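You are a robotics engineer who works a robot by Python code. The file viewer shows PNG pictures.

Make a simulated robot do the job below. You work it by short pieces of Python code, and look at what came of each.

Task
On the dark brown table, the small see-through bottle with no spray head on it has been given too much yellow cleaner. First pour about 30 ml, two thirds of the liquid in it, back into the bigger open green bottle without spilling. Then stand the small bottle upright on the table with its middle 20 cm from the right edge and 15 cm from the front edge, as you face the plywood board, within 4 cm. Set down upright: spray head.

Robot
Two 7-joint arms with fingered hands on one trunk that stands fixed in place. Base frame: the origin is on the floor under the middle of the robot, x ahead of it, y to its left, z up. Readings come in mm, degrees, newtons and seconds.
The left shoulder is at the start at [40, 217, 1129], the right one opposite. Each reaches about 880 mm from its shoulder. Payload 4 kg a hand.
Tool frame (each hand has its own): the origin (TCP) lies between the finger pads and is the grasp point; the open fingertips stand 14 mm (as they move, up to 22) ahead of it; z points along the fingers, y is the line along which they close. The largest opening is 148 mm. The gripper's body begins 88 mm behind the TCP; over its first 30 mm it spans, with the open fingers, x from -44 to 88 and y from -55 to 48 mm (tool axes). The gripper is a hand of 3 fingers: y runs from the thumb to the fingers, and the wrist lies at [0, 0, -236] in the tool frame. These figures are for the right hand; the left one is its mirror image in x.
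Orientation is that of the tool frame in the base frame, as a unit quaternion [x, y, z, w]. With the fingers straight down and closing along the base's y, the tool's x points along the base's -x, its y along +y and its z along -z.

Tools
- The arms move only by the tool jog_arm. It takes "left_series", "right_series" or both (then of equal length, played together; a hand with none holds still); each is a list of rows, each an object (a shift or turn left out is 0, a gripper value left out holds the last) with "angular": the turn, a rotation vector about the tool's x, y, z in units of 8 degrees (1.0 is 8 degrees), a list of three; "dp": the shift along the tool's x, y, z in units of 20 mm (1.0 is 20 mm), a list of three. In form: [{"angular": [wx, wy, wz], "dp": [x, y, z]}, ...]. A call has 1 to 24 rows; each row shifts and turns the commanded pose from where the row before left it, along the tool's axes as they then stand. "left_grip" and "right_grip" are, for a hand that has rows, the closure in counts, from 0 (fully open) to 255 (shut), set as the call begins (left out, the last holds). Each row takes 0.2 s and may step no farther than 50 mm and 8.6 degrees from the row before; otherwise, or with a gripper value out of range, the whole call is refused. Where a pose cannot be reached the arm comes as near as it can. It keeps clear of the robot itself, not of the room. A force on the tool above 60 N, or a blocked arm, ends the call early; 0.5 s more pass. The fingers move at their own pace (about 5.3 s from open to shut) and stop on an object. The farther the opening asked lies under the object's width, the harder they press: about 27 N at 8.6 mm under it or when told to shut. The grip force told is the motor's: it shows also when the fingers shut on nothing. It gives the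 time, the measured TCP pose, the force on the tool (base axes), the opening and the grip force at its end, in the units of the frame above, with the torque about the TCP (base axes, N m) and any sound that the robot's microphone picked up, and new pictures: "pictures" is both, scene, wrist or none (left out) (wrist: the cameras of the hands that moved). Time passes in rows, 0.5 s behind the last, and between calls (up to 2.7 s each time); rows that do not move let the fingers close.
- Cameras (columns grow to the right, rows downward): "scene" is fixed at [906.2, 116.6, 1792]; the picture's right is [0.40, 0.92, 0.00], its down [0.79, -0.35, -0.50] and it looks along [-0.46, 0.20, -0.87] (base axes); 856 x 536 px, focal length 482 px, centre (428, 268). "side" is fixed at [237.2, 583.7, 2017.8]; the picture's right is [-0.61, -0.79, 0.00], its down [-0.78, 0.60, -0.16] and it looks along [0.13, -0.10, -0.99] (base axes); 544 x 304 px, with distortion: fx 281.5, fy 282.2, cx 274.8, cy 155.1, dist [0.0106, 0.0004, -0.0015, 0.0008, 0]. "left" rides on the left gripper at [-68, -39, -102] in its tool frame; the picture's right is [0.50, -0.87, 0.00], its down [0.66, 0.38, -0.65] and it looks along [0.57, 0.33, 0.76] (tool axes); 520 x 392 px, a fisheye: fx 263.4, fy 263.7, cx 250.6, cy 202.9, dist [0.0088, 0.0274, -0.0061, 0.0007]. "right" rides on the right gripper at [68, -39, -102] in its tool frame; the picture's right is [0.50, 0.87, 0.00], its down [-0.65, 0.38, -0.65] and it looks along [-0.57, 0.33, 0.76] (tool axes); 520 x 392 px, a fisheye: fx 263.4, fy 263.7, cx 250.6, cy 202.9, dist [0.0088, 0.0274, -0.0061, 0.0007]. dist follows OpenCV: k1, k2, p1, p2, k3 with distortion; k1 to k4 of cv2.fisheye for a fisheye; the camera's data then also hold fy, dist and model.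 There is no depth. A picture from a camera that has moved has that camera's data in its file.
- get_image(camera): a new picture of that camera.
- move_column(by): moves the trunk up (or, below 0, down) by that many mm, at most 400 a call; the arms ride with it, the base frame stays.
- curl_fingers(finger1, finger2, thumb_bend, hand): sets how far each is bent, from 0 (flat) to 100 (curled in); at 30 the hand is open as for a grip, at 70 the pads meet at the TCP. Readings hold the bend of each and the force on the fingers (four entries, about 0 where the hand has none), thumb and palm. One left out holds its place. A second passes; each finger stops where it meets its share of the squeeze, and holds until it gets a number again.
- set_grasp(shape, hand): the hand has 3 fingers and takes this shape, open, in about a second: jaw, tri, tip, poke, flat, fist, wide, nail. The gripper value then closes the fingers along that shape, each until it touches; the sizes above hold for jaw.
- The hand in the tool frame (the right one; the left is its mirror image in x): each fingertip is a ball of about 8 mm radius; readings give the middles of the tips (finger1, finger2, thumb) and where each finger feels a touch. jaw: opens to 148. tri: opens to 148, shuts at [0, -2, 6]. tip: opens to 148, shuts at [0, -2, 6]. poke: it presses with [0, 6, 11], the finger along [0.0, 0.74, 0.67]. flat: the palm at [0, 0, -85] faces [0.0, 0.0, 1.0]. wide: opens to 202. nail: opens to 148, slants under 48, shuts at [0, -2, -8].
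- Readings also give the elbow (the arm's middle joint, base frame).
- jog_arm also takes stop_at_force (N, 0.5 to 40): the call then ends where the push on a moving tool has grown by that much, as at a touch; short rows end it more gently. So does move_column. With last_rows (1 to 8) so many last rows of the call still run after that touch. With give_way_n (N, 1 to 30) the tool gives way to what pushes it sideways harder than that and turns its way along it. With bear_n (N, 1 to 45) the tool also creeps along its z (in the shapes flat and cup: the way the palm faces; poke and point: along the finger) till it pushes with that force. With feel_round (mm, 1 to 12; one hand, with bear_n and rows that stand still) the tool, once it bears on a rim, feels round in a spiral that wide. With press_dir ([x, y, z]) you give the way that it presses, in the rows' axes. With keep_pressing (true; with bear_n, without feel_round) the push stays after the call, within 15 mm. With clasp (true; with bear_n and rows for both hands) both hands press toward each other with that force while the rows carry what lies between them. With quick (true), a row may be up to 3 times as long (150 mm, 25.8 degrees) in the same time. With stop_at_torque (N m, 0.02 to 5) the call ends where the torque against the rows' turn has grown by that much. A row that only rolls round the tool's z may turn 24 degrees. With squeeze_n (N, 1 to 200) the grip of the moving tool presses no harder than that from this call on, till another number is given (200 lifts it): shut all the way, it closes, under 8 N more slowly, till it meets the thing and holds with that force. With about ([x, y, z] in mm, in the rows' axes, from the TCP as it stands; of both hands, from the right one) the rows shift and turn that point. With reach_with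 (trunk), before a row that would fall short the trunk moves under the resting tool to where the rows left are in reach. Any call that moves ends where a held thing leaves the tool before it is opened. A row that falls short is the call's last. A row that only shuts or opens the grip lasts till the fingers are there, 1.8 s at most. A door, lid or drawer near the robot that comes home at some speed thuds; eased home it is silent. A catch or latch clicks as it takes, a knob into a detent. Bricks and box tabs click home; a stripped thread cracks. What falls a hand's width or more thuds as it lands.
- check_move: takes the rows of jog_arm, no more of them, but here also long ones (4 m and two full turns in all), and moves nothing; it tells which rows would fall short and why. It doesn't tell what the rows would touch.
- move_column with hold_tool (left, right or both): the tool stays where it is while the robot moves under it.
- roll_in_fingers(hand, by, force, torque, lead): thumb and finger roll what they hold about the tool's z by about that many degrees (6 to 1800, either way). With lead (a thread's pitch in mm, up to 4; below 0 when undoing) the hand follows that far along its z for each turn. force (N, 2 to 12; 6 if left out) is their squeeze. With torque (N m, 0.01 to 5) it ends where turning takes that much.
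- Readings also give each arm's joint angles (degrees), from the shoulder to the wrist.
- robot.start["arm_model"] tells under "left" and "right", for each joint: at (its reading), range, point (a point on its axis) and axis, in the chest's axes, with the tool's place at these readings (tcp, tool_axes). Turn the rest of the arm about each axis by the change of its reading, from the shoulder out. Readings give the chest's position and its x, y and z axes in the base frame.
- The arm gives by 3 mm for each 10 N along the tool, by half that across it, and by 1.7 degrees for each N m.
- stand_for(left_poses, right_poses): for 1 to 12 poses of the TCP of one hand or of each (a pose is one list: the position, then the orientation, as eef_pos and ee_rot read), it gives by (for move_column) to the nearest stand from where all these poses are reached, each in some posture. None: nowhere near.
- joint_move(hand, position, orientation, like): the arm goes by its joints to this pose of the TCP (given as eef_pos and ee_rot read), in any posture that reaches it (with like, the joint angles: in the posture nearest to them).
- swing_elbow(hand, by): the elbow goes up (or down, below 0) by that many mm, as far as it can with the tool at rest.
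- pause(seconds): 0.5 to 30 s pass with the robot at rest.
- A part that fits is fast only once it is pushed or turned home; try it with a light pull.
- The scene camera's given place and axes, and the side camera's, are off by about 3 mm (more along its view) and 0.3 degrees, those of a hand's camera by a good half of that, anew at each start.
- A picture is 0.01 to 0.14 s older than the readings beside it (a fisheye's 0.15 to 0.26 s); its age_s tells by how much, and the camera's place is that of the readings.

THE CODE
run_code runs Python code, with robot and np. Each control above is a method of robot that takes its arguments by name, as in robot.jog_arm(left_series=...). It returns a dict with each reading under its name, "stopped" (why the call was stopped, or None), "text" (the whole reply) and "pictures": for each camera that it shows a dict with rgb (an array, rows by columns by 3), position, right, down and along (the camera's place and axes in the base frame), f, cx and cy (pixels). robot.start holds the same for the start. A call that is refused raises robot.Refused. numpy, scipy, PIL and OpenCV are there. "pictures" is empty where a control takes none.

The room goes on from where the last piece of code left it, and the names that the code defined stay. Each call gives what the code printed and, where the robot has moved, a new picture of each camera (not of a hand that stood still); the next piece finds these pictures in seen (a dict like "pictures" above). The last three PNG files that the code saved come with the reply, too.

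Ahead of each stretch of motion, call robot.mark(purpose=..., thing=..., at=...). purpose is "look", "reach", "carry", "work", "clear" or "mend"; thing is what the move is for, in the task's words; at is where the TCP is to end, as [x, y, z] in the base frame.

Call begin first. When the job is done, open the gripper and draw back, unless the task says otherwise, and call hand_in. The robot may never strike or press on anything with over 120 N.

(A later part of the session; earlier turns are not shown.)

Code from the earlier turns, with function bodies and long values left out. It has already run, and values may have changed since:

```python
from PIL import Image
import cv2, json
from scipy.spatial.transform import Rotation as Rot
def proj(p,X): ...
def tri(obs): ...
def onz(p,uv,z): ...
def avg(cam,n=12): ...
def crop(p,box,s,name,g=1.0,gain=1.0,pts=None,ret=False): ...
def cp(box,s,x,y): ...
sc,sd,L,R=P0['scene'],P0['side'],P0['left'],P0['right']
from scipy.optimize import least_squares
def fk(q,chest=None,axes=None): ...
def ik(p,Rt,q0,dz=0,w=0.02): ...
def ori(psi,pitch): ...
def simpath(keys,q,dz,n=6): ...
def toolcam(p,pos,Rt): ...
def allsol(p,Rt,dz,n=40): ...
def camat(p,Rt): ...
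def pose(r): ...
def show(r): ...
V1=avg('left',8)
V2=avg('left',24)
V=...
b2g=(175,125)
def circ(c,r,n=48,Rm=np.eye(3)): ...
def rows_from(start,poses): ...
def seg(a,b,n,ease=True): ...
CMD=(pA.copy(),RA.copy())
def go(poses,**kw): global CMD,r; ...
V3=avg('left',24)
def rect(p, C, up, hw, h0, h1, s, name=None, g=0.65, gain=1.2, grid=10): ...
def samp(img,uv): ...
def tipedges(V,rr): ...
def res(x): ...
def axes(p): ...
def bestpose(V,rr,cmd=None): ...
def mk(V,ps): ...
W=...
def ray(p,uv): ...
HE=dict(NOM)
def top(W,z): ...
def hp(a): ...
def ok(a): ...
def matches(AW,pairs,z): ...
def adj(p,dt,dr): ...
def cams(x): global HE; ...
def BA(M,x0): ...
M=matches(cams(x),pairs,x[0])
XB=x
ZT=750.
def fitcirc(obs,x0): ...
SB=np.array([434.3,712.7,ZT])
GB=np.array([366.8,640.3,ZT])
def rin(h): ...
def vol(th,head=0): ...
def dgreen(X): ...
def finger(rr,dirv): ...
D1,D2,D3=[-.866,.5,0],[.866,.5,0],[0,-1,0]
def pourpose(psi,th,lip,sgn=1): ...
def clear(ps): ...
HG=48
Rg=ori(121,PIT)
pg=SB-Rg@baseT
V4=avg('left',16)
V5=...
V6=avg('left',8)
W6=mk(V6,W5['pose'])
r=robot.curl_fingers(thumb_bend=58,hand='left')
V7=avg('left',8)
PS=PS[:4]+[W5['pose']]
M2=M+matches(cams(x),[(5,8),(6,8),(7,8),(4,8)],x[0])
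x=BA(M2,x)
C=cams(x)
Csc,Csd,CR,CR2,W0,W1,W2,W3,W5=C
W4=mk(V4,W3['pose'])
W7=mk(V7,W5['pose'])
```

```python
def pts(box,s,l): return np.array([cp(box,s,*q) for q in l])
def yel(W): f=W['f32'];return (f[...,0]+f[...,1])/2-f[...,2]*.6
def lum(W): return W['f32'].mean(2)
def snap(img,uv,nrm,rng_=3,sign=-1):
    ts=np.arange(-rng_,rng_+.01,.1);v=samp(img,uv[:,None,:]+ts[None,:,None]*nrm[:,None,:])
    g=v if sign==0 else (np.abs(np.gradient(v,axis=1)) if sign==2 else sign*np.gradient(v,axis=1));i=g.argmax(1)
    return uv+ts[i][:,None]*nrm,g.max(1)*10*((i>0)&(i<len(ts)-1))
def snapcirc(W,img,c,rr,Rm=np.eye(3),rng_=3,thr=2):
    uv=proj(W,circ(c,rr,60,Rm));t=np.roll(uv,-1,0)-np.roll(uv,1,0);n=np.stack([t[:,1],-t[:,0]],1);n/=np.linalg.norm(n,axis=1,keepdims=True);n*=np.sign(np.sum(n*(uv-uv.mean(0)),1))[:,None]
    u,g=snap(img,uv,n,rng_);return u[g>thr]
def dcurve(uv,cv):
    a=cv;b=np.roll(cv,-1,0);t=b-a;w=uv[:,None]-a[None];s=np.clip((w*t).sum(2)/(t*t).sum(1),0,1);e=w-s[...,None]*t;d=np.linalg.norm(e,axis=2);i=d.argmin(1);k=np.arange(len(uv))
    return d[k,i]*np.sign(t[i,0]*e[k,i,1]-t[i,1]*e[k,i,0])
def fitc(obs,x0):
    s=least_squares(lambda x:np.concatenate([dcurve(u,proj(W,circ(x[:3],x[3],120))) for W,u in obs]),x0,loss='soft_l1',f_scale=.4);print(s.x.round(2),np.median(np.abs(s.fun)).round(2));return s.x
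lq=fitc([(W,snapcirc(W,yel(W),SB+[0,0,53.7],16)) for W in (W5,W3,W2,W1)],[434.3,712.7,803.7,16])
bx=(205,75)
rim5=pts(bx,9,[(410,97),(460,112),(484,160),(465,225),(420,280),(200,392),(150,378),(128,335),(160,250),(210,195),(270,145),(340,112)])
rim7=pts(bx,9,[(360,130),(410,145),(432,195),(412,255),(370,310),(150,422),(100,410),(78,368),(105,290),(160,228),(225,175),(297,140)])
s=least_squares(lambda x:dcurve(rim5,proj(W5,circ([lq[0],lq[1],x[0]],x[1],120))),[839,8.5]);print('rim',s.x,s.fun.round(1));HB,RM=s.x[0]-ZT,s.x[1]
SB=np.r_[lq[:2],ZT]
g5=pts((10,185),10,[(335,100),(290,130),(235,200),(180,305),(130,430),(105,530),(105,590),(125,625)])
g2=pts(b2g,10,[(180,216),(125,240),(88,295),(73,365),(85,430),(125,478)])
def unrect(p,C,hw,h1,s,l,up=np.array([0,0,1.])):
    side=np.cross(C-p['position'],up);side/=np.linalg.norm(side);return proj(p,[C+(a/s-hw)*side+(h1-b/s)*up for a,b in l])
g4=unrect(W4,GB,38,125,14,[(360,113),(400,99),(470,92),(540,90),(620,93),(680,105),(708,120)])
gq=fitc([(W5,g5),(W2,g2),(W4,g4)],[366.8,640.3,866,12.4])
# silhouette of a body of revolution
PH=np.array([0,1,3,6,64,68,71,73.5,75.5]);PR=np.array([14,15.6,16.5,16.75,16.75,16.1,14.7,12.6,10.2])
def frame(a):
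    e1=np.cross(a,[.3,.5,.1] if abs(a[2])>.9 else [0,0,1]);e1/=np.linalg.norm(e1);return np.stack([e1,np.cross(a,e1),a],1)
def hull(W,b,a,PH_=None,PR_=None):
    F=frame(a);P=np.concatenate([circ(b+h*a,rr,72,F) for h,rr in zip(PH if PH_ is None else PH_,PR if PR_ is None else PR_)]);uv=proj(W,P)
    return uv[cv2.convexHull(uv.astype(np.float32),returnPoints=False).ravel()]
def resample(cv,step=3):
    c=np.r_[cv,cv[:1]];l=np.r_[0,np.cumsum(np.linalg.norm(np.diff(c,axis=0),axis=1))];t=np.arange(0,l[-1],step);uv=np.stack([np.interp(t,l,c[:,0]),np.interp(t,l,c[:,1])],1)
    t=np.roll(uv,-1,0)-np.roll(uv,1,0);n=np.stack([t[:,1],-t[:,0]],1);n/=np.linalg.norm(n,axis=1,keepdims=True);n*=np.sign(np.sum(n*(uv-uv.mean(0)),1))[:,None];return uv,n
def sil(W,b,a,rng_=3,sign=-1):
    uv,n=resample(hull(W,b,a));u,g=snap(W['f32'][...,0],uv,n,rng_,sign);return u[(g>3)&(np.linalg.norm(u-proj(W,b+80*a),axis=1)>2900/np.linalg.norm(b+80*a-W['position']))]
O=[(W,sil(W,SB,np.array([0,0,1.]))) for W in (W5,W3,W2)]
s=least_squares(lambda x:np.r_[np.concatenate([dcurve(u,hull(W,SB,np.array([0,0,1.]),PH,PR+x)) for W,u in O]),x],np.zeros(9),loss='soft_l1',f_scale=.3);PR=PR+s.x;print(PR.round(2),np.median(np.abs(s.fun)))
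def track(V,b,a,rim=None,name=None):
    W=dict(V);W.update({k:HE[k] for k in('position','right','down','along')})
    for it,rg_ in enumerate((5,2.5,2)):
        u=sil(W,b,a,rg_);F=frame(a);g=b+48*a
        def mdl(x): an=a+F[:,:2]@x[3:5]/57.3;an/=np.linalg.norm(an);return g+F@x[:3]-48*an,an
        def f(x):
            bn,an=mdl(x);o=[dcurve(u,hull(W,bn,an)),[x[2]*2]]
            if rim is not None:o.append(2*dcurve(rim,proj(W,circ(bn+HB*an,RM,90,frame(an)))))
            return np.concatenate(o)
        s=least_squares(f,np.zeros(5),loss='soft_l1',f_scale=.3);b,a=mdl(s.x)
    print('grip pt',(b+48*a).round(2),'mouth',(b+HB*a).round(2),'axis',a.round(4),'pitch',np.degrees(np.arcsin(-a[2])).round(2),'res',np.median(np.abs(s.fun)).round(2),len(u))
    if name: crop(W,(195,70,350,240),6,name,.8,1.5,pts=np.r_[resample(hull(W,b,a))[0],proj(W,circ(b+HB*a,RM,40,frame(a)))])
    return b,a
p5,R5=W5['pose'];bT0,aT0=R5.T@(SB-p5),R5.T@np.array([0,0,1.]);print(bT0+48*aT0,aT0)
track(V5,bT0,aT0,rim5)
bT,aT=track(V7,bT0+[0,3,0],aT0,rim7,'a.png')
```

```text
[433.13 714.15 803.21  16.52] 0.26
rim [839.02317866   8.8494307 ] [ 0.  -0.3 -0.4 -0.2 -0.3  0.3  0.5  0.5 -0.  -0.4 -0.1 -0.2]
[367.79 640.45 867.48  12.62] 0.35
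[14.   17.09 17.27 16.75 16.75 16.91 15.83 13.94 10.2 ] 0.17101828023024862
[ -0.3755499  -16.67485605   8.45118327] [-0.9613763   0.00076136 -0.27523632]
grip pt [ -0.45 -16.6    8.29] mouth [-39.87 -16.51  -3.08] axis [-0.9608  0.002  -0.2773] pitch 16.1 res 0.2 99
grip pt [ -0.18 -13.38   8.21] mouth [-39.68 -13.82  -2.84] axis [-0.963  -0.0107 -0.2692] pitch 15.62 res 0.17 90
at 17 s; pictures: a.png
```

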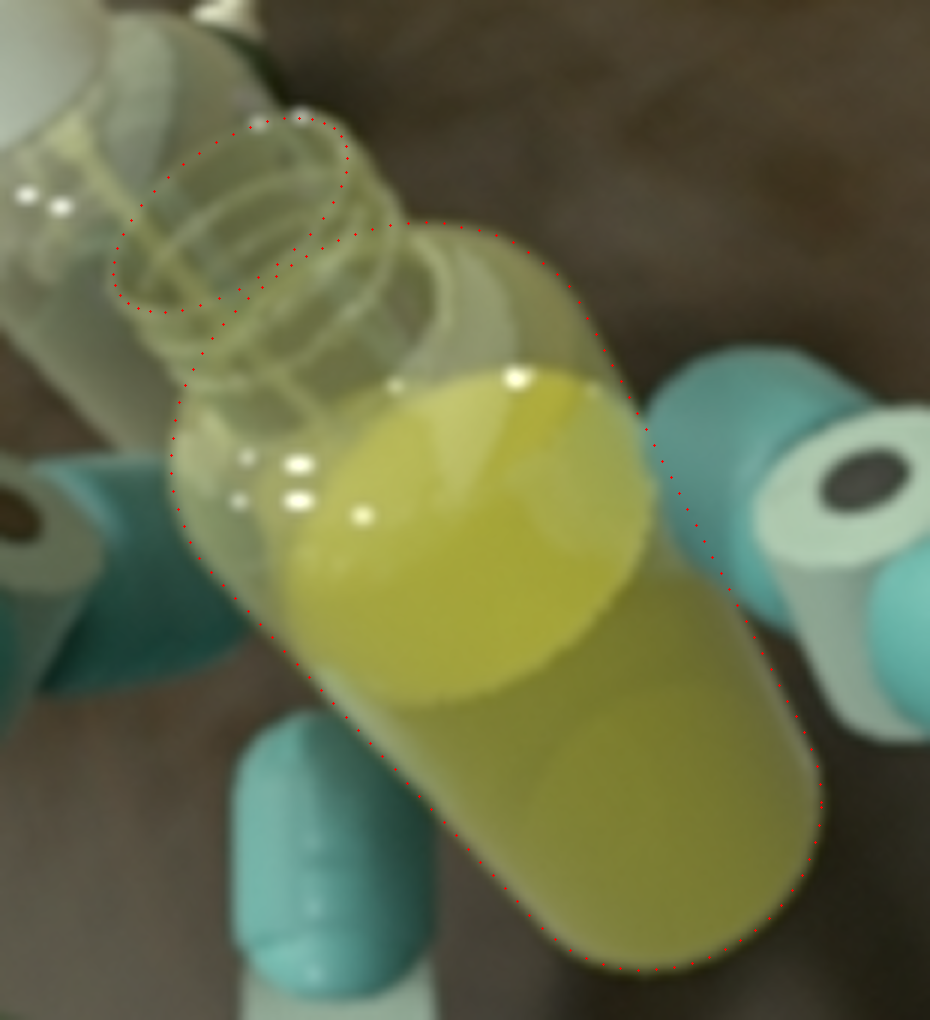

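```python
GB=np.array([367.6,640.4,ZT]);GH=117.2
gp=np.array([(0,34),(10,34),(55,29.5),(70,33),(80,32.5),(87,30),(94,25),(98.5,20),(101,13.2),(GH,12.8)])
gh=np.arange(0,GH+.01,.2);gr=np.interp(gh,gp[:,0],gp[:,1]);gi=np.arange(100,GH+.01,.2);gh=np.r_[gh,gi];gr=np.r_[gr,0*gi+11.3]
bT=bT+[0,0,-.5]
def bframe(aT,alpha):
    f=np.array([0,0,1.])-aT*aT[2];f/=np.linalg.norm(f);l=np.cross(aT,f);d=np.cos(np.radians(alpha))*f+np.sin(np.radians(alpha))*l
    return np.stack([d,np.cross(aT,d),aT],1)
def pourR(phi,th,alpha):
    h=np.array([np.cos(np.radians(phi)),np.sin(np.radians(phi)),0]);Z=np.array([0,0,1.]);t=np.radians(th)
    a=np.cos(t)*Z+np.sin(t)*h;d=np.cos(t)*h-np.sin(t)*Z
    return np.stack([d,np.cross(a,d),a],1)@bframe(aT,alpha).T,h
def ppose(th,back,up,phi=None,alpha=None,side=0):
    phi=PHI if phi is None else phi;alpha=ALP if alpha is None else alpha
    Rm,h=pourR(phi,th,alpha);lipT=bT+HB*aT+8.4*bframe(aT,alpha)[:,0]
    return GB+[0,0,GH+up]-back*h+side*np.cross([0,0,1],h)-Rm@lipT,Rm
def rout(h): return np.interp(h,[0,2,67,71,73.5,75.5,77,86,87,89],[16,17.2,17.2,15.9,14,11,9.6,9.8,9.2,9.2])
WB=np.array([380,757,ZT])
def clear(ps):
    o=[];w=[]
    for rr,d in ((15.5,D1),(15.5,D2),(35.5,D3)):
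        P,rad=finger(rr,d);X=P@ps[1].T+ps[0];o.append((dgreen(X)-rad).min());w.append((np.hypot(np.maximum(np.linalg.norm(X[:,:2]-WB[:2],axis=1)-20,0),np.maximum(X[:,2]-865,0))-rad).min())
    F=frame(aT);B=np.concatenate([circ(bT+h*aT,rout(h),36,F) for h in np.arange(0,89.1,1)])@ps[1].T+ps[0]
    o.append(dgreen(B).min());return np.round(o+[min(w)],1)
for alpha in (-30,-40,-50):
    for th,back,up in ((50,9,20),(62,5,11),(70,4,7.5),(76,4,6),(82,4,5),(88,4,4.5)):
        print(alpha,th,clear(ppose(th,back,up,60,alpha)))
q=np.array(r['left_joint angles'])
for phi in (30,45,60,75):
    print('phi',phi)
    simpath([CMD,(pg+[0,0,50],Rg),ppose(50,9,20,phi,-40),ppose(75,4,6,phi,-40),ppose(92,4,5,phi,-40)],q,-148,n=8)
```

```text
-30 50 [ 27.5  40.8  16.    5.8 123.4]
-30 62 [ 23.6  41.2  15.3   3.2 116.1]
-30 70 [ 22.7  43.4  17.3   2.8 110.4]
-30 76 [ 22.8  44.5  19.9   2.4 105.8]
-30 82 [ 23.   45.   22.6   2.5 100.3]
-30 88 [23.4 45.6 25.5  2.9 94.8]
-40 50 [ 29.7  42.7  12.2   5.8 126.3]
-40 62 [ 25.3  42.9  11.8   3.2 119. ]
-40 70 [ 24.3  44.7  14.    2.8 113.6]
-40 76 [ 24.4  45.2  16.7   2.4 109.2]
-40 82 [ 24.6  45.7  19.5   2.5 104. ]
-40 88 [25.1 46.3 22.5  2.9 98.4]
-50 50 [ 31.5  44.1   8.6   5.8 126.7]
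-50 62 [ 26.9  44.2   8.4   3.2 121.4]
-50 70 [ 25.8  45.3  10.9   2.8 116.3]
-50 76 [ 25.8  45.7  13.7   2.4 112.1]
-50 82 [ 26.   46.2  16.7   2.5 107.1]
-50 88 [ 26.5  46.8  19.8   2.9 101.7]
phi 30
[422. 700. 849.] [ 89.   3. 102.  63.  -9.  62. -14.] 0.0 elbow [402. 267. 967.] wrist [539. 505. 914.]
[318. 618. 879.] [138.   2. 127. 118. -29.   9. -54.] 0.0 elbow [ 297.  256. 1240.] wrist [ 337.  460. 1053.]
[323. 621. 885.] [138.  11. 135.  97. -39.  52. -85.] 0.0 elbow [ 290.  311. 1232.] wrist [ 411.  503. 1069.]
[328. 624. 896.] [ 132.   16.  137.   80.  -44.   78. -108.] 0.0 elbow [ 311.  335. 1197.] wrist [ 461.  532. 1068.]
phi 45
[422. 700. 849.] [ 89.   3. 102.  63.  -9.  62. -14.] 0.0 elbow [402. 267. 967.] wrist [539. 505. 914.]
[326. 606. 879.] [133.   0. 128. 109. -21.  28. -57.] 0.0 elbow [ 317.  244. 1219.] wrist [ 384.  458. 1053.]
[330. 610. 885.] [132.  12. 133.  87. -32.  68. -87.] 0.0 elbow [ 314.  312. 1205.] wrist [ 445.  519. 1069.]
[334. 614. 896.] [ 126.   18.  134.   68.  -41.   97. -112.] 0.0 elbow [ 328.  351. 1164.] wrist [ 486.  560. 1068.]
phi 60
[422. 700. 849.] [ 89.   3. 102.  63.  -9.  62. -14.] 0.0 elbow [402. 267. 967.] wrist [539. 505. 914.]
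[336. 597. 879.] [128.   0. 126.  98. -17.  49. -59.] 0.0 elbow [ 340.  243. 1190.] wrist [ 431.  469. 1053.]
[339. 602. 885.] [126.  14. 130.  75. -30.  86. -88.] 0.0 elbow [ 332.  326. 1174.] wrist [ 474.  543. 1069.]
[342. 606. 896.] [ 120.   23.  132.   53.  -44.  119. -116.] 0.0 elbow [ 334.  379. 1128.] wrist [ 503.  594. 1068.]
phi 75
[422. 700. 849.] [ 89.   3. 102.  63.  -9.  62. -14.] 0.0 elbow [402. 267. 967.] wrist [539. 505. 914.]
[348. 590. 879.] [121.   3. 123.  85. -16.  70. -59.] 0.0 elbow [ 358.  259. 1158.] wrist [ 473.  491. 1053.]
[350. 596. 885.] [121.  18. 128.  62. -31. 106. -89.] 0.0 elbow [ 340.  353. 1142.] wrist [ 495.  574. 1069.]
[351. 601. 896.] [ 113.   30.  130.   35.  -56.  150. -128.] 0.0 elbow [ 328.  419. 1084.] wrist [ 510.  630. 1068.]
at 17 s; pictures: none, as the robot has not moved
```

```python
PHI,ALP=52,-40
pL=pg+[6,-8,75]
path=[(p+np.array([-6,8,0])*(s-s*s),Rm) for (p,Rm),s in zip(seg(CMD,(pL,Rg),8),np.linspace(0,1,9)[1:])]
print([clear(p).min() for p in path])
robot.mark(purpose='carry',thing='small see-through bottle',at=list(pL))
go(path);show(r)
V8=avg('left',8);r8=r;W8=mk(V8,bestpose(V8,r8,CMD))
b8,a8=track(V8,bT,aT,None,'a.png')
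```

```text
[np.float64(13.3), np.float64(14.4), np.float64(16.0), np.float64(15.6), np.float64(15.0), np.float64(16.6), np.float64(19.8), np.float64(22.4)]
err [2.1 1.8 1.1] [0.   0.03 0.04]
stopped None
clock 19.2
left_eef_pos [429.9, 693.4, 875.5]
left_ee_rot [0.695, -0.393, -0.524, -0.296]
left_force [-0.1, 0.2, 0.0]
left_torque [-0.01, 0.02, 0.01]
left_gripper_width 30.7
left_gripper_force 7.8
left_bend [65.0, 66.0, 56.0]
left_finger forces [3.9, 4.0, 0.1, 0.1, 8.1, 0.1]
left_fingertips [[-13.3, 9.0, 7.5], [13.0, 8.3, 6.2], [0.1, -35.1, 7.3]]
left_joint angles [91.5, 1.7, 100.7, 65.6, -9.4, 62.4, -17.2]
left_elbow [402.5, 258.2, 987.0]
chest position [4.6, 0.3, 981.4]
grip pt [ -0.02 -13.45   8.32] mouth [-39.76 -13.5   -1.88] axis [-0.9686 -0.001  -0.2488] pitch 14.41 res 0.2 93
at 19 s; pictures: scene, left, side, a.png
```

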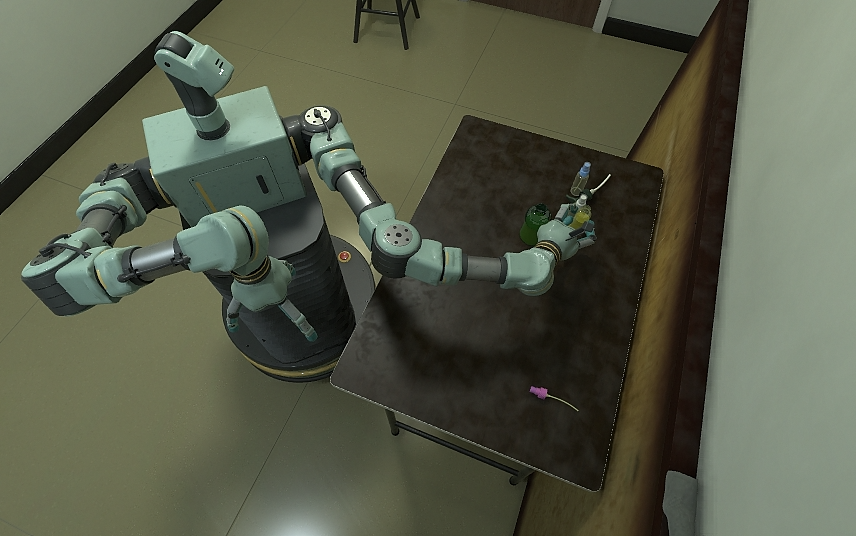

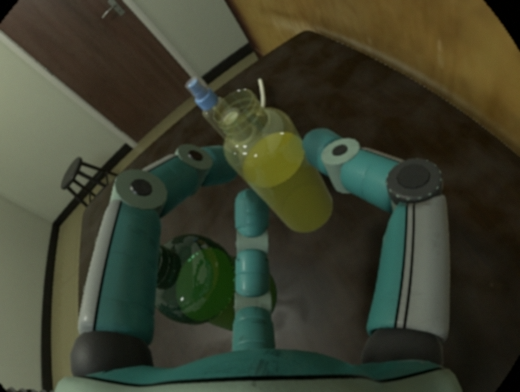

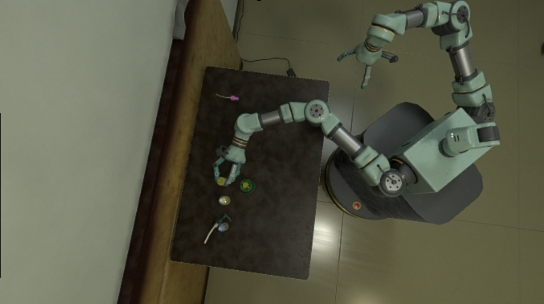

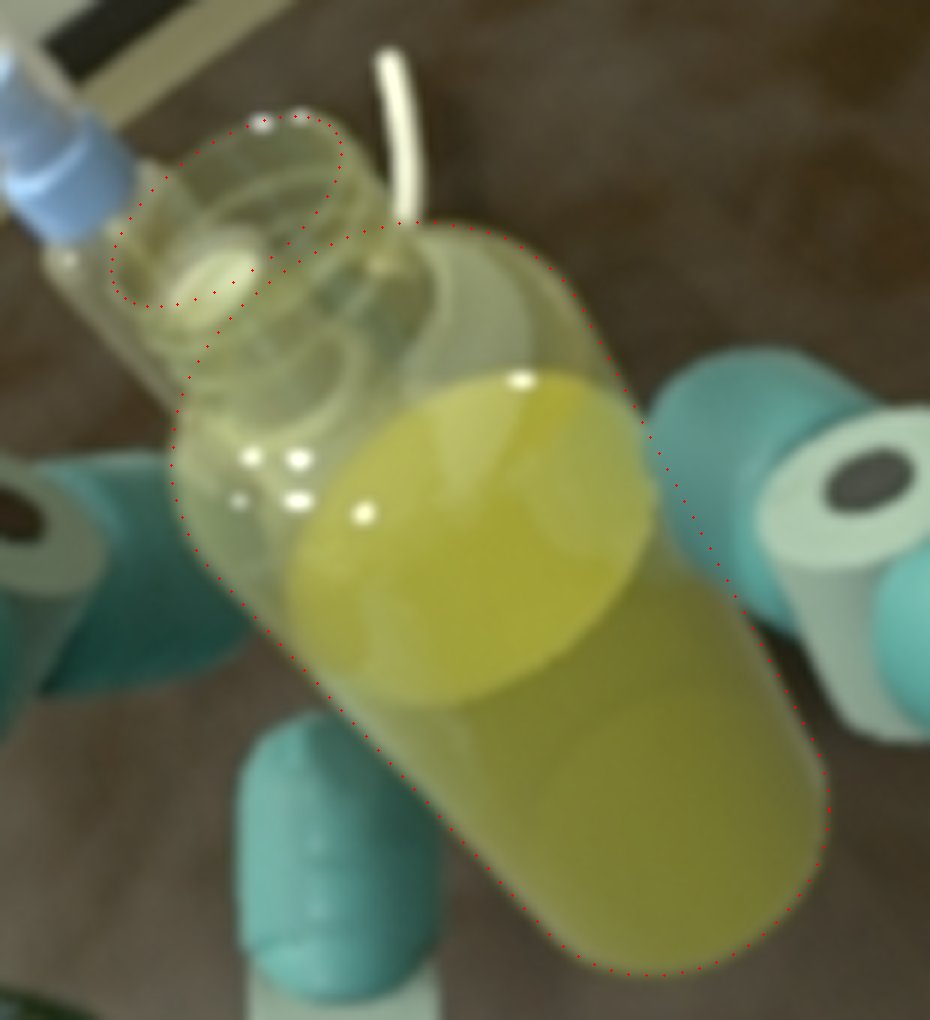

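```python
aT=(a8+aT);aT/=np.linalg.norm(aT);bT=np.array([-.1,-13.4,7.8])-48*aT
CMD=(W8['pose'][0],CMD[1])
def ease(s): return 0.2*s+0.8*(3*s*s-2*s**3)
def bez(P,s):
    P=[np.array(p,float) for p in P]
    while len(P)>1:P=[a+(b-a)*s for a,b in zip(P[:-1],P[1:])]
    return P[0]
E1=ppose(52,7,22)
n=22;path=[]
R00=pourR(121+ALP,0,ALP)[0];dR=Rot.from_matrix(CMD[1]@R00.T).as_rotvec()
for s in ease(np.linspace(0,1,n+1)[1:]):
    Rm=Rot.from_rotvec(dR*(1-s)).as_matrix()@pourR(81+(PHI-81)*s,52*s**1.15,ALP)[0]
    path.append((bez([CMD[0],[450,650,895],[400,560,895],E1[0]],s),Rm))
cl=np.array([clear(p) for p in path]);print(cl.min(0),cl[::3])
ck=robot.check_move(left_series=rows_from(CMD,path))['text'];print(ck)
if cl.min()>7 and ck.startswith('every'):
    robot.mark(purpose='carry',thing='small see-through bottle',at=list(E1[0]))
    go(path);show(r)
    V9=avg('left',12);r9=r;W9=mk(V9,bestpose(V9,r9))
    b9,a9=track(V9,bT,aT,None,'a.png')
    crop(W9,(180,20,380,220),5,'b.png',.7,1.4,pts=proj(W9,circ(GB+[0,0,GH],12.6)))
```

```text
[26.7 24.6 13.7  5.9 48.7] [[ 52.2  24.6  84.6  43.9  48.7]
 [ 51.8  28.7  81.6  37.2  61.7]
 [ 45.3  31.6  73.   24.9  81.6]
 [ 36.6  27.4  59.6  13.7 103.1]
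 [ 30.7  29.3  44.9  13.3 119.9]
 [ 27.4  35.8  31.   16.4 126.8]
 [ 27.1  41.3  19.3   8.4 124.8]
 [ 29.7  43.8  13.7   5.9 121.2]]
every row is in reach
left fingertips at the last pose, as now bent (base frame): [[326.0, 618.0, 888.0], [316.0, 596.0, 877.0], [358.0, 601.0, 860.0]]
at 19 s; pictures: scene, side
```

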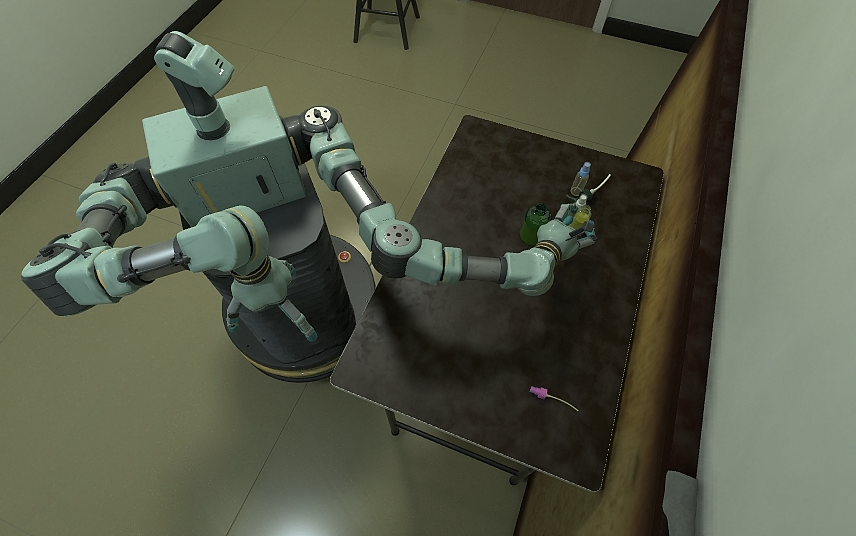

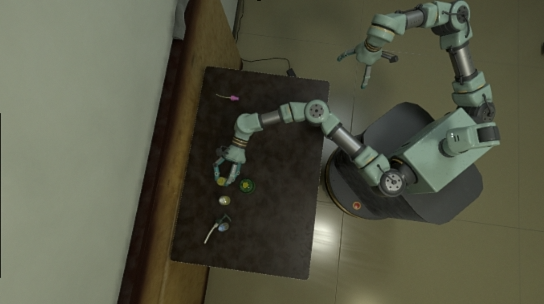

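```python
E1=ppose(52,7,27)
n=24;path=[]
for s in ease(np.linspace(0,1,n+1)[1:]):
    Rm=Rot.from_rotvec(dR*(1-s)).as_matrix()@pourR(81+(PHI-81)*s,52*s**1.15,ALP)[0]
    path.append((bez([CMD[0],[455,645,900],[400,555,902],E1[0]],s),Rm))
cl=np.array([clear(p) for p in path]);print(cl.min(0))
ck=robot.check_move(left_series=rows_from(CMD,path))['text'];print(ck)
if cl.min()>7 and ck.startswith('every'):
    robot.mark(purpose='carry',thing='small see-through bottle',at=list(E1[0]))
    go(path);show(r)
    V9=avg('left',12);r9=r;W9=mk(V9,bestpose(V9,r9))
    b9,a9=track(V9,bT,aT,None,'a.png')
    crop(W9,(180,20,380,220),5,'b.png',.7,1.4,pts=proj(W9,circ(GB+[0,0,GH],12.6)))
```

```text
[31.4 24.8 17.5  8.9 48.8]
every row is in reach
left fingertips at the last pose, as now bent (base frame): [[326.0, 618.0, 893.0], [316.0, 596.0, 882.0], [358.0, 601.0, 865.0]]
err [-0.5 -0.7 -0.2] [0.11 0.04 0.15]
stopped None
clock 24.3
left_eef_pos [330.9, 602.1, 887.9]
left_ee_rot [-0.544, 0.758, 0.358, 0.035]
left_force [1.0, -0.5, -0.1]
left_torque [0.02, 0.0, 0.0]
left_gripper_width 30.7
left_gripper_force 8.2
left_bend [65.0, 66.0, 56.0]
left_finger forces [3.9, 3.8, 0.1, 0.1, 8.2, 0.1]
left_fingertips [[-13.3, 9.0, 7.5], [13.1, 8.3, 6.5], [0.1, -35.1, 7.3]]
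left_joint angles [131.6, -0.5, 125.4, 103.8, -16.5, 40.5, -64.1]
left_elbow [326.2, 236.4, 1212.3]
chest position [4.0, 1.0, 979.5]
grip pt [  0.77 -12.79  10.05] mouth [-39.04 -12.23   0.16] axis [-0.9704  0.0136 -0.241 ] pitch 13.95 res 0.16 71
at 24 s; pictures: scene, left, side, a.png, b.png
```

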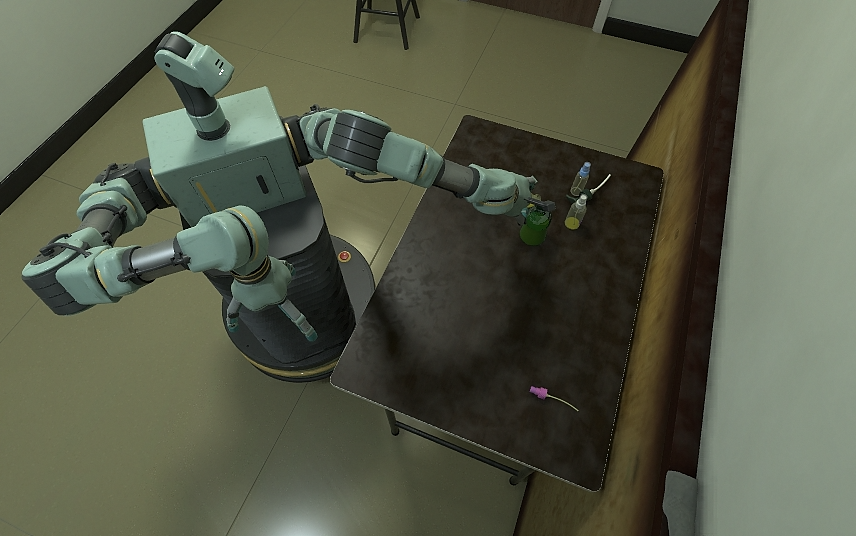

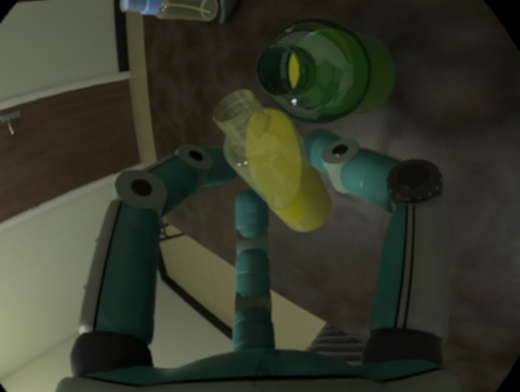

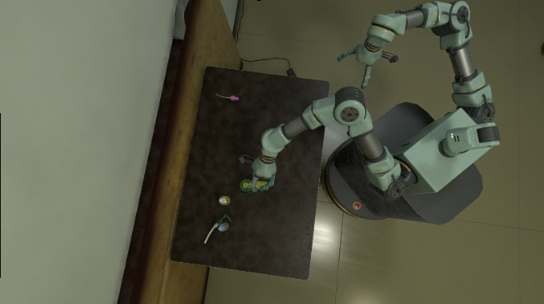

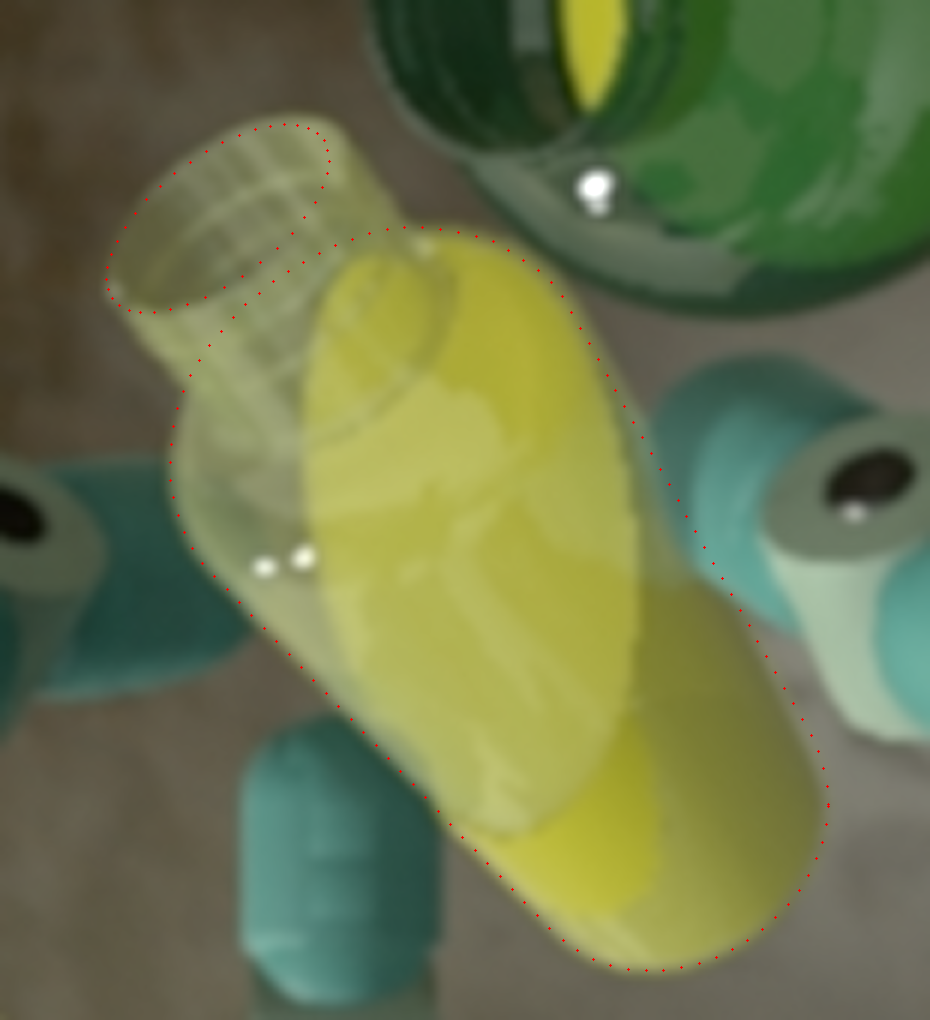

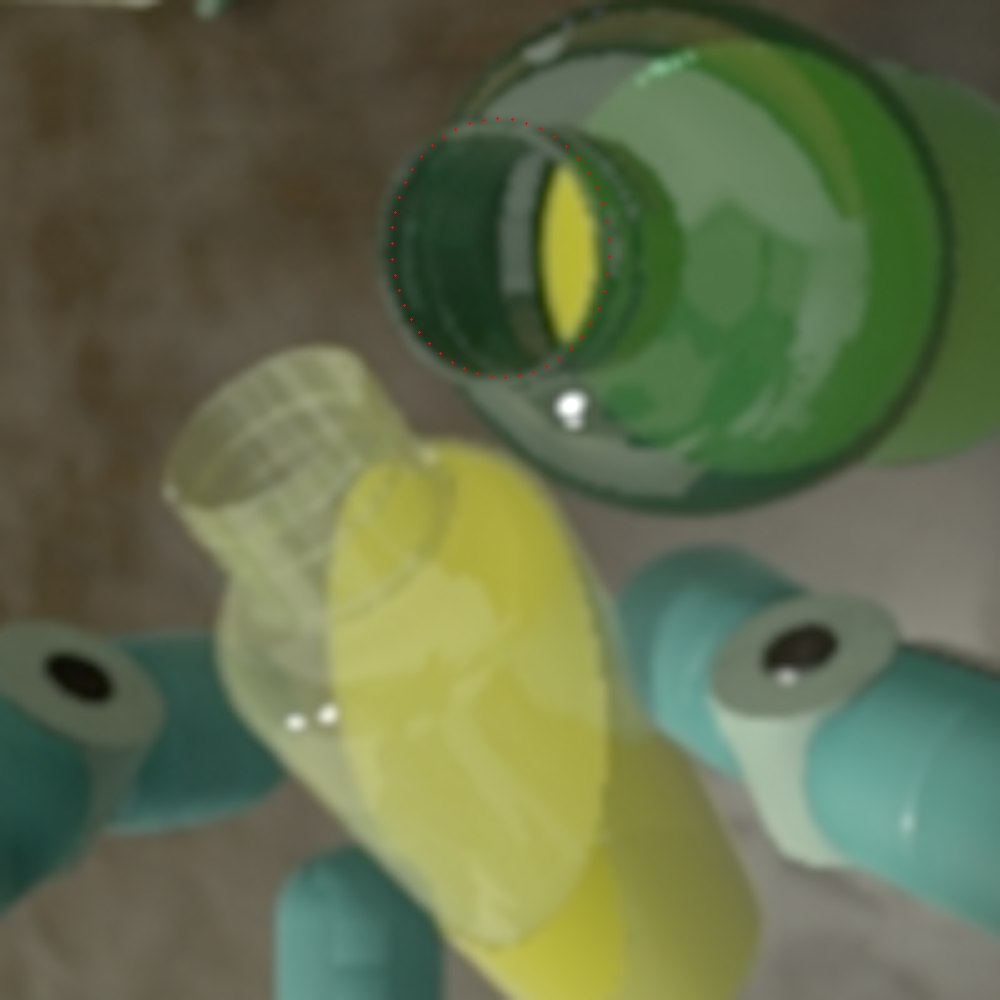

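```python
def autorim(V,b,a):
    W=dict(V);W.update({k:HE[k] for k in('position','right','down','along')})
    u=snapcirc(W,V['f32'][...,1],b+HB*a,RM+.3,frame(a),2.5,3);c=proj(W,b+HB*a);d=c-proj(W,b+70*a);d/=np.linalg.norm(d)
    u=u[(u-c)@d>1];return c+(u-c)*(1-.8/np.linalg.norm(u-c,axis=1,keepdims=True))
rm=autorim(V9,bT,aT);print(len(rm))
b9,a9=track(V9,bT,aT,rm,'a.png')
def rin(h): return np.interp(h,[0,2,66,69,72,74.5,76.5,77.5,89],[15.5,16.4,16.4,15.9,14.5,12,9.2,8.2,8.2])
hs=np.arange(1.0,89,.25)+.125
def volz(b,a,z):
    st=np.hypot(a[0],a[1])+1e-6;rr=rin(hs);c=np.clip((z-b[2]-hs*a[2])/st/rr,-1,1);return np.sum(rr**2*(np.arccos(-c)+c*np.sqrt(1-c*c)))*.25/1000
def surf(b,a,z):
    st=np.hypot(a[0],a[1])+1e-9;up=(np.array([0,0,1.])-a*a[2])/st;sd_=np.cross(a,up);rr=rin(hs);lv=(z-b[2]-hs*a[2])/st;m=np.abs(lv)<rr;w=np.sqrt(rr[m]**2-lv[m]**2)
    c=b+hs[m,None]*a+lv[m,None]*up;return np.r_[c+w[:,None]*sd_,(c-w[:,None]*sd_)[::-1]]
from scipy.optimize import brentq
def world(W,b,a): p,Rm=W['pose'];return p+Rm@b,Rm@a
def lipof(bw,aw): st=np.hypot(aw[0],aw[1]);up=(np.array([0,0,1.])-aw*aw[2])/st;return bw+HB*aw-8.2*up
def gauge(W,b,a,vols,name,box=(195,55,350,240),s=6):
    bw,aw=world(W,b,a);lp=lipof(bw,aw);h=pourR(PHI,0,ALP)[1];d=lp-GB-[0,0,GH]
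    print('tilt',np.degrees(np.arccos(aw[2])).round(2),'lip fwd/side/up',np.round([d@h,d@np.cross([0,0,1],h),d[2]],1),'holds',volz(bw,aw,lp[2]).round(1))
    im=crop(W,box,s,None,.8,1.5,pts=proj(W,circ(GB+[0,0,GH],12.6,30)),ret=True)
    for v,col in zip(vols,[(255,0,0),(0,0,255),(255,0,255),(0,0,0)]):
        z=brentq(lambda z:volz(bw,aw,z)-v,bw[2]-40,bw[2]+100)
        for q in resample(proj(W,surf(bw,aw,z)),4)[0]: cv2.circle(im,(int(round((q[0]-box[0]+.5)*s-.5)),int(round((q[1]-box[1]+.5)*s-.5))),1,col,-1)
    Image.fromarray(im).save(name)
u=snapcirc(W9,-lum(W9),GB+[0,0,GH+.5],12.7,rng_=2.2,thr=2);u=u[u[:,0]<275]
gq=fitc([(W5,g5),(W2,g2),(W4,g4),(W9,u)],gq)
gauge(W9,b9,a9,[44.5],'b.png',box=(195,35,350,240),s=5)
gauge(W9,bT,aT,[44.5],'c.png',box=(195,35,350,240),s=5)
```

```text
28
grip pt [ -0.09 -13.53   8.16] mouth [-39.66 -13.43  -2.68] axis [-0.9645  0.0026 -0.2642] pitch 15.32 res 0.23 74
[366.95 640.54 867.35  12.54] 0.28
tilt 51.42 lip fwd/side/up [-8.3 -0.  27. ] holds 60.5
tilt 51.97 lip fwd/side/up [-8.2 -0.3 26.9] holds 60.3
at 24 s; pictures: a.png, b.png, c.png
```

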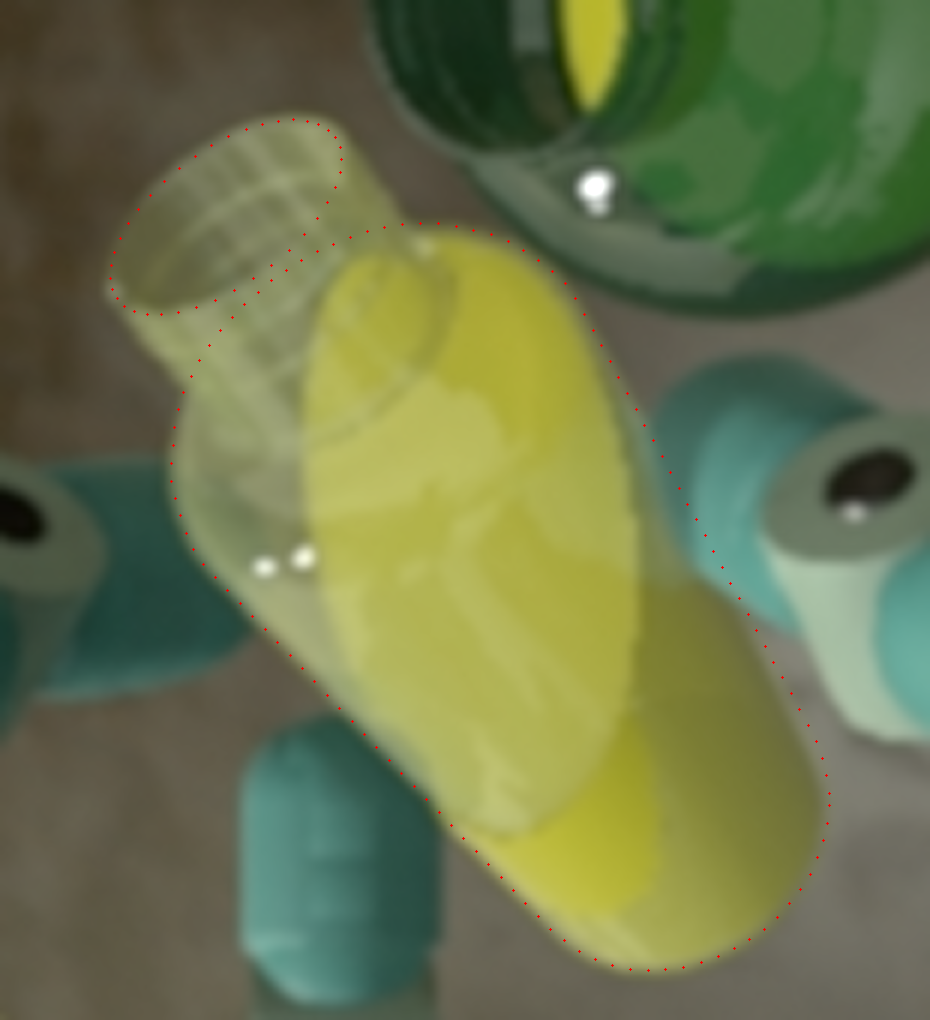

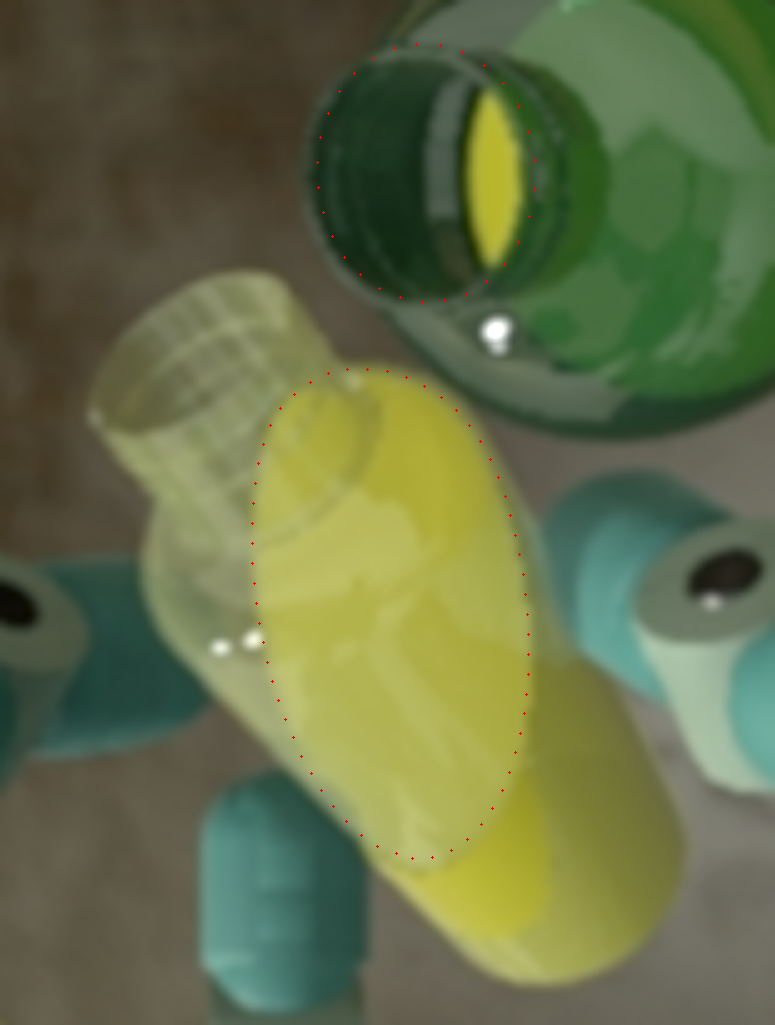

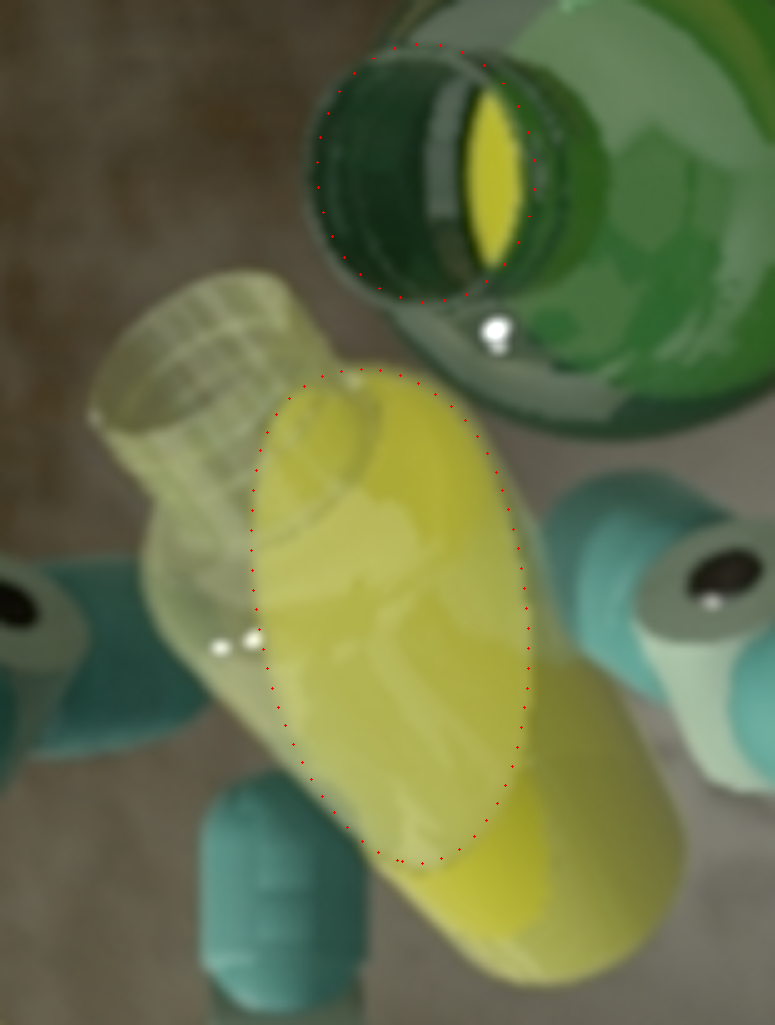

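```python
GB=np.array([366.9,640.6,ZT]);GH=117.4
def pourpath(keys,n,Wnow):
    keys=np.array(keys,float);ss=ease(np.linspace(0,1,n+1)[1:]);ths=keys[0,0]+(keys[-1,0]-keys[0,0])*ss;o=np.argsort(keys[:,0])
    st=ppose(*keys[0]);dp=CMD[0]-st[0];dr=Rot.from_matrix(CMD[1]@st[1].T).as_rotvec();out=[]
    for s,t in zip(ss,ths):
        p,Rm=ppose(t,np.interp(t,keys[o,0],keys[o,1]),np.interp(t,keys[o,0],keys[o,2]));w=max(0,1-2*s)
        out.append((p+dp*w,Rot.from_rotvec(dr*w).as_matrix()@Rm))
    return out
def look(vols,name='b.png',n=8,box=(195,55,350,240),s=6):
    global V,W,bn,an
    V=avg('left',n);W=mk(V,bestpose(V,r));bn,an=track(V,bT,aT,autorim(V,bT,aT));gauge(W,bT,aT,vols,name,box,s)
CMD=((CMD[0]+W9['pose'][0])/2,CMD[1])
path=pourpath([(52,7,27),(62,4.5,15),(71,3,8.5)],12,W9)
print(np.array([clear(p) for p in path]).min(0))
full=path+[ppose(t,3,5) for t in (78,85,92,96)]
ck=robot.check_move(left_series=rows_from(CMD,full))['text'];print(ck)
if ck.startswith('every'):
    robot.mark(purpose='work',thing='pour yellow cleaner into the green bottle',at=list(ppose(89,3,5)[0]))
    go(path);show(r);look([44.5])
    crop(W,(200,50,320,160),8,'a.png',.7,1.4)
    sd2=avg('side',12);crop(sd2,(228,165,283,205),18,'c.png',.7,1.4)
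```

```text
[ 24.3  44.2  14.2   2.6 110.8]
every row is in reach
left fingertips at the last pose, as now bent (base frame): [[334.0, 629.0, 896.0], [323.0, 606.0, 904.0], [353.0, 595.0, 872.0]]
err [0.6 0.7 0.6] [0.09 0.18 0.05]
stopped None
clock 27.0
left_eef_pos [334.0, 607.2, 885.3]
left_ee_rot [-0.504, 0.798, 0.31, -0.114]
left_force [-0.9, 0.4, 0.1]
left_torque [-0.01, 0.01, 0.03]
left_gripper_width 30.7
left_gripper_force 7.7
left_bend [65.0, 66.0, 56.0]
left_finger forces [3.8, 3.7, 0.0, 0.1, 8.2, 0.1]
left_fingertips [[-13.3, 9.0, 7.5], [13.1, 8.3, 6.5], [0.1, -35.1, 7.3]]
left_joint angles [130.5, 8.9, 128.9, 87.0, -25.8, 67.9, -84.6]
left_elbow [325.5, 296.7, 1196.6]
chest position [4.1, 1.3, 979.5]
grip pt [ -0.32 -13.76   7.76] mouth [-39.79 -13.74  -3.4 ] axis [-0.9623  0.0004 -0.2719] pitch 15.78 res 0.19 90
tilt 70.97 lip fwd/side/up [-2.6 -0.3  8.9] holds 49.1
at 27 s; pictures: scene, left, side, b.png, a.png, c.png
```

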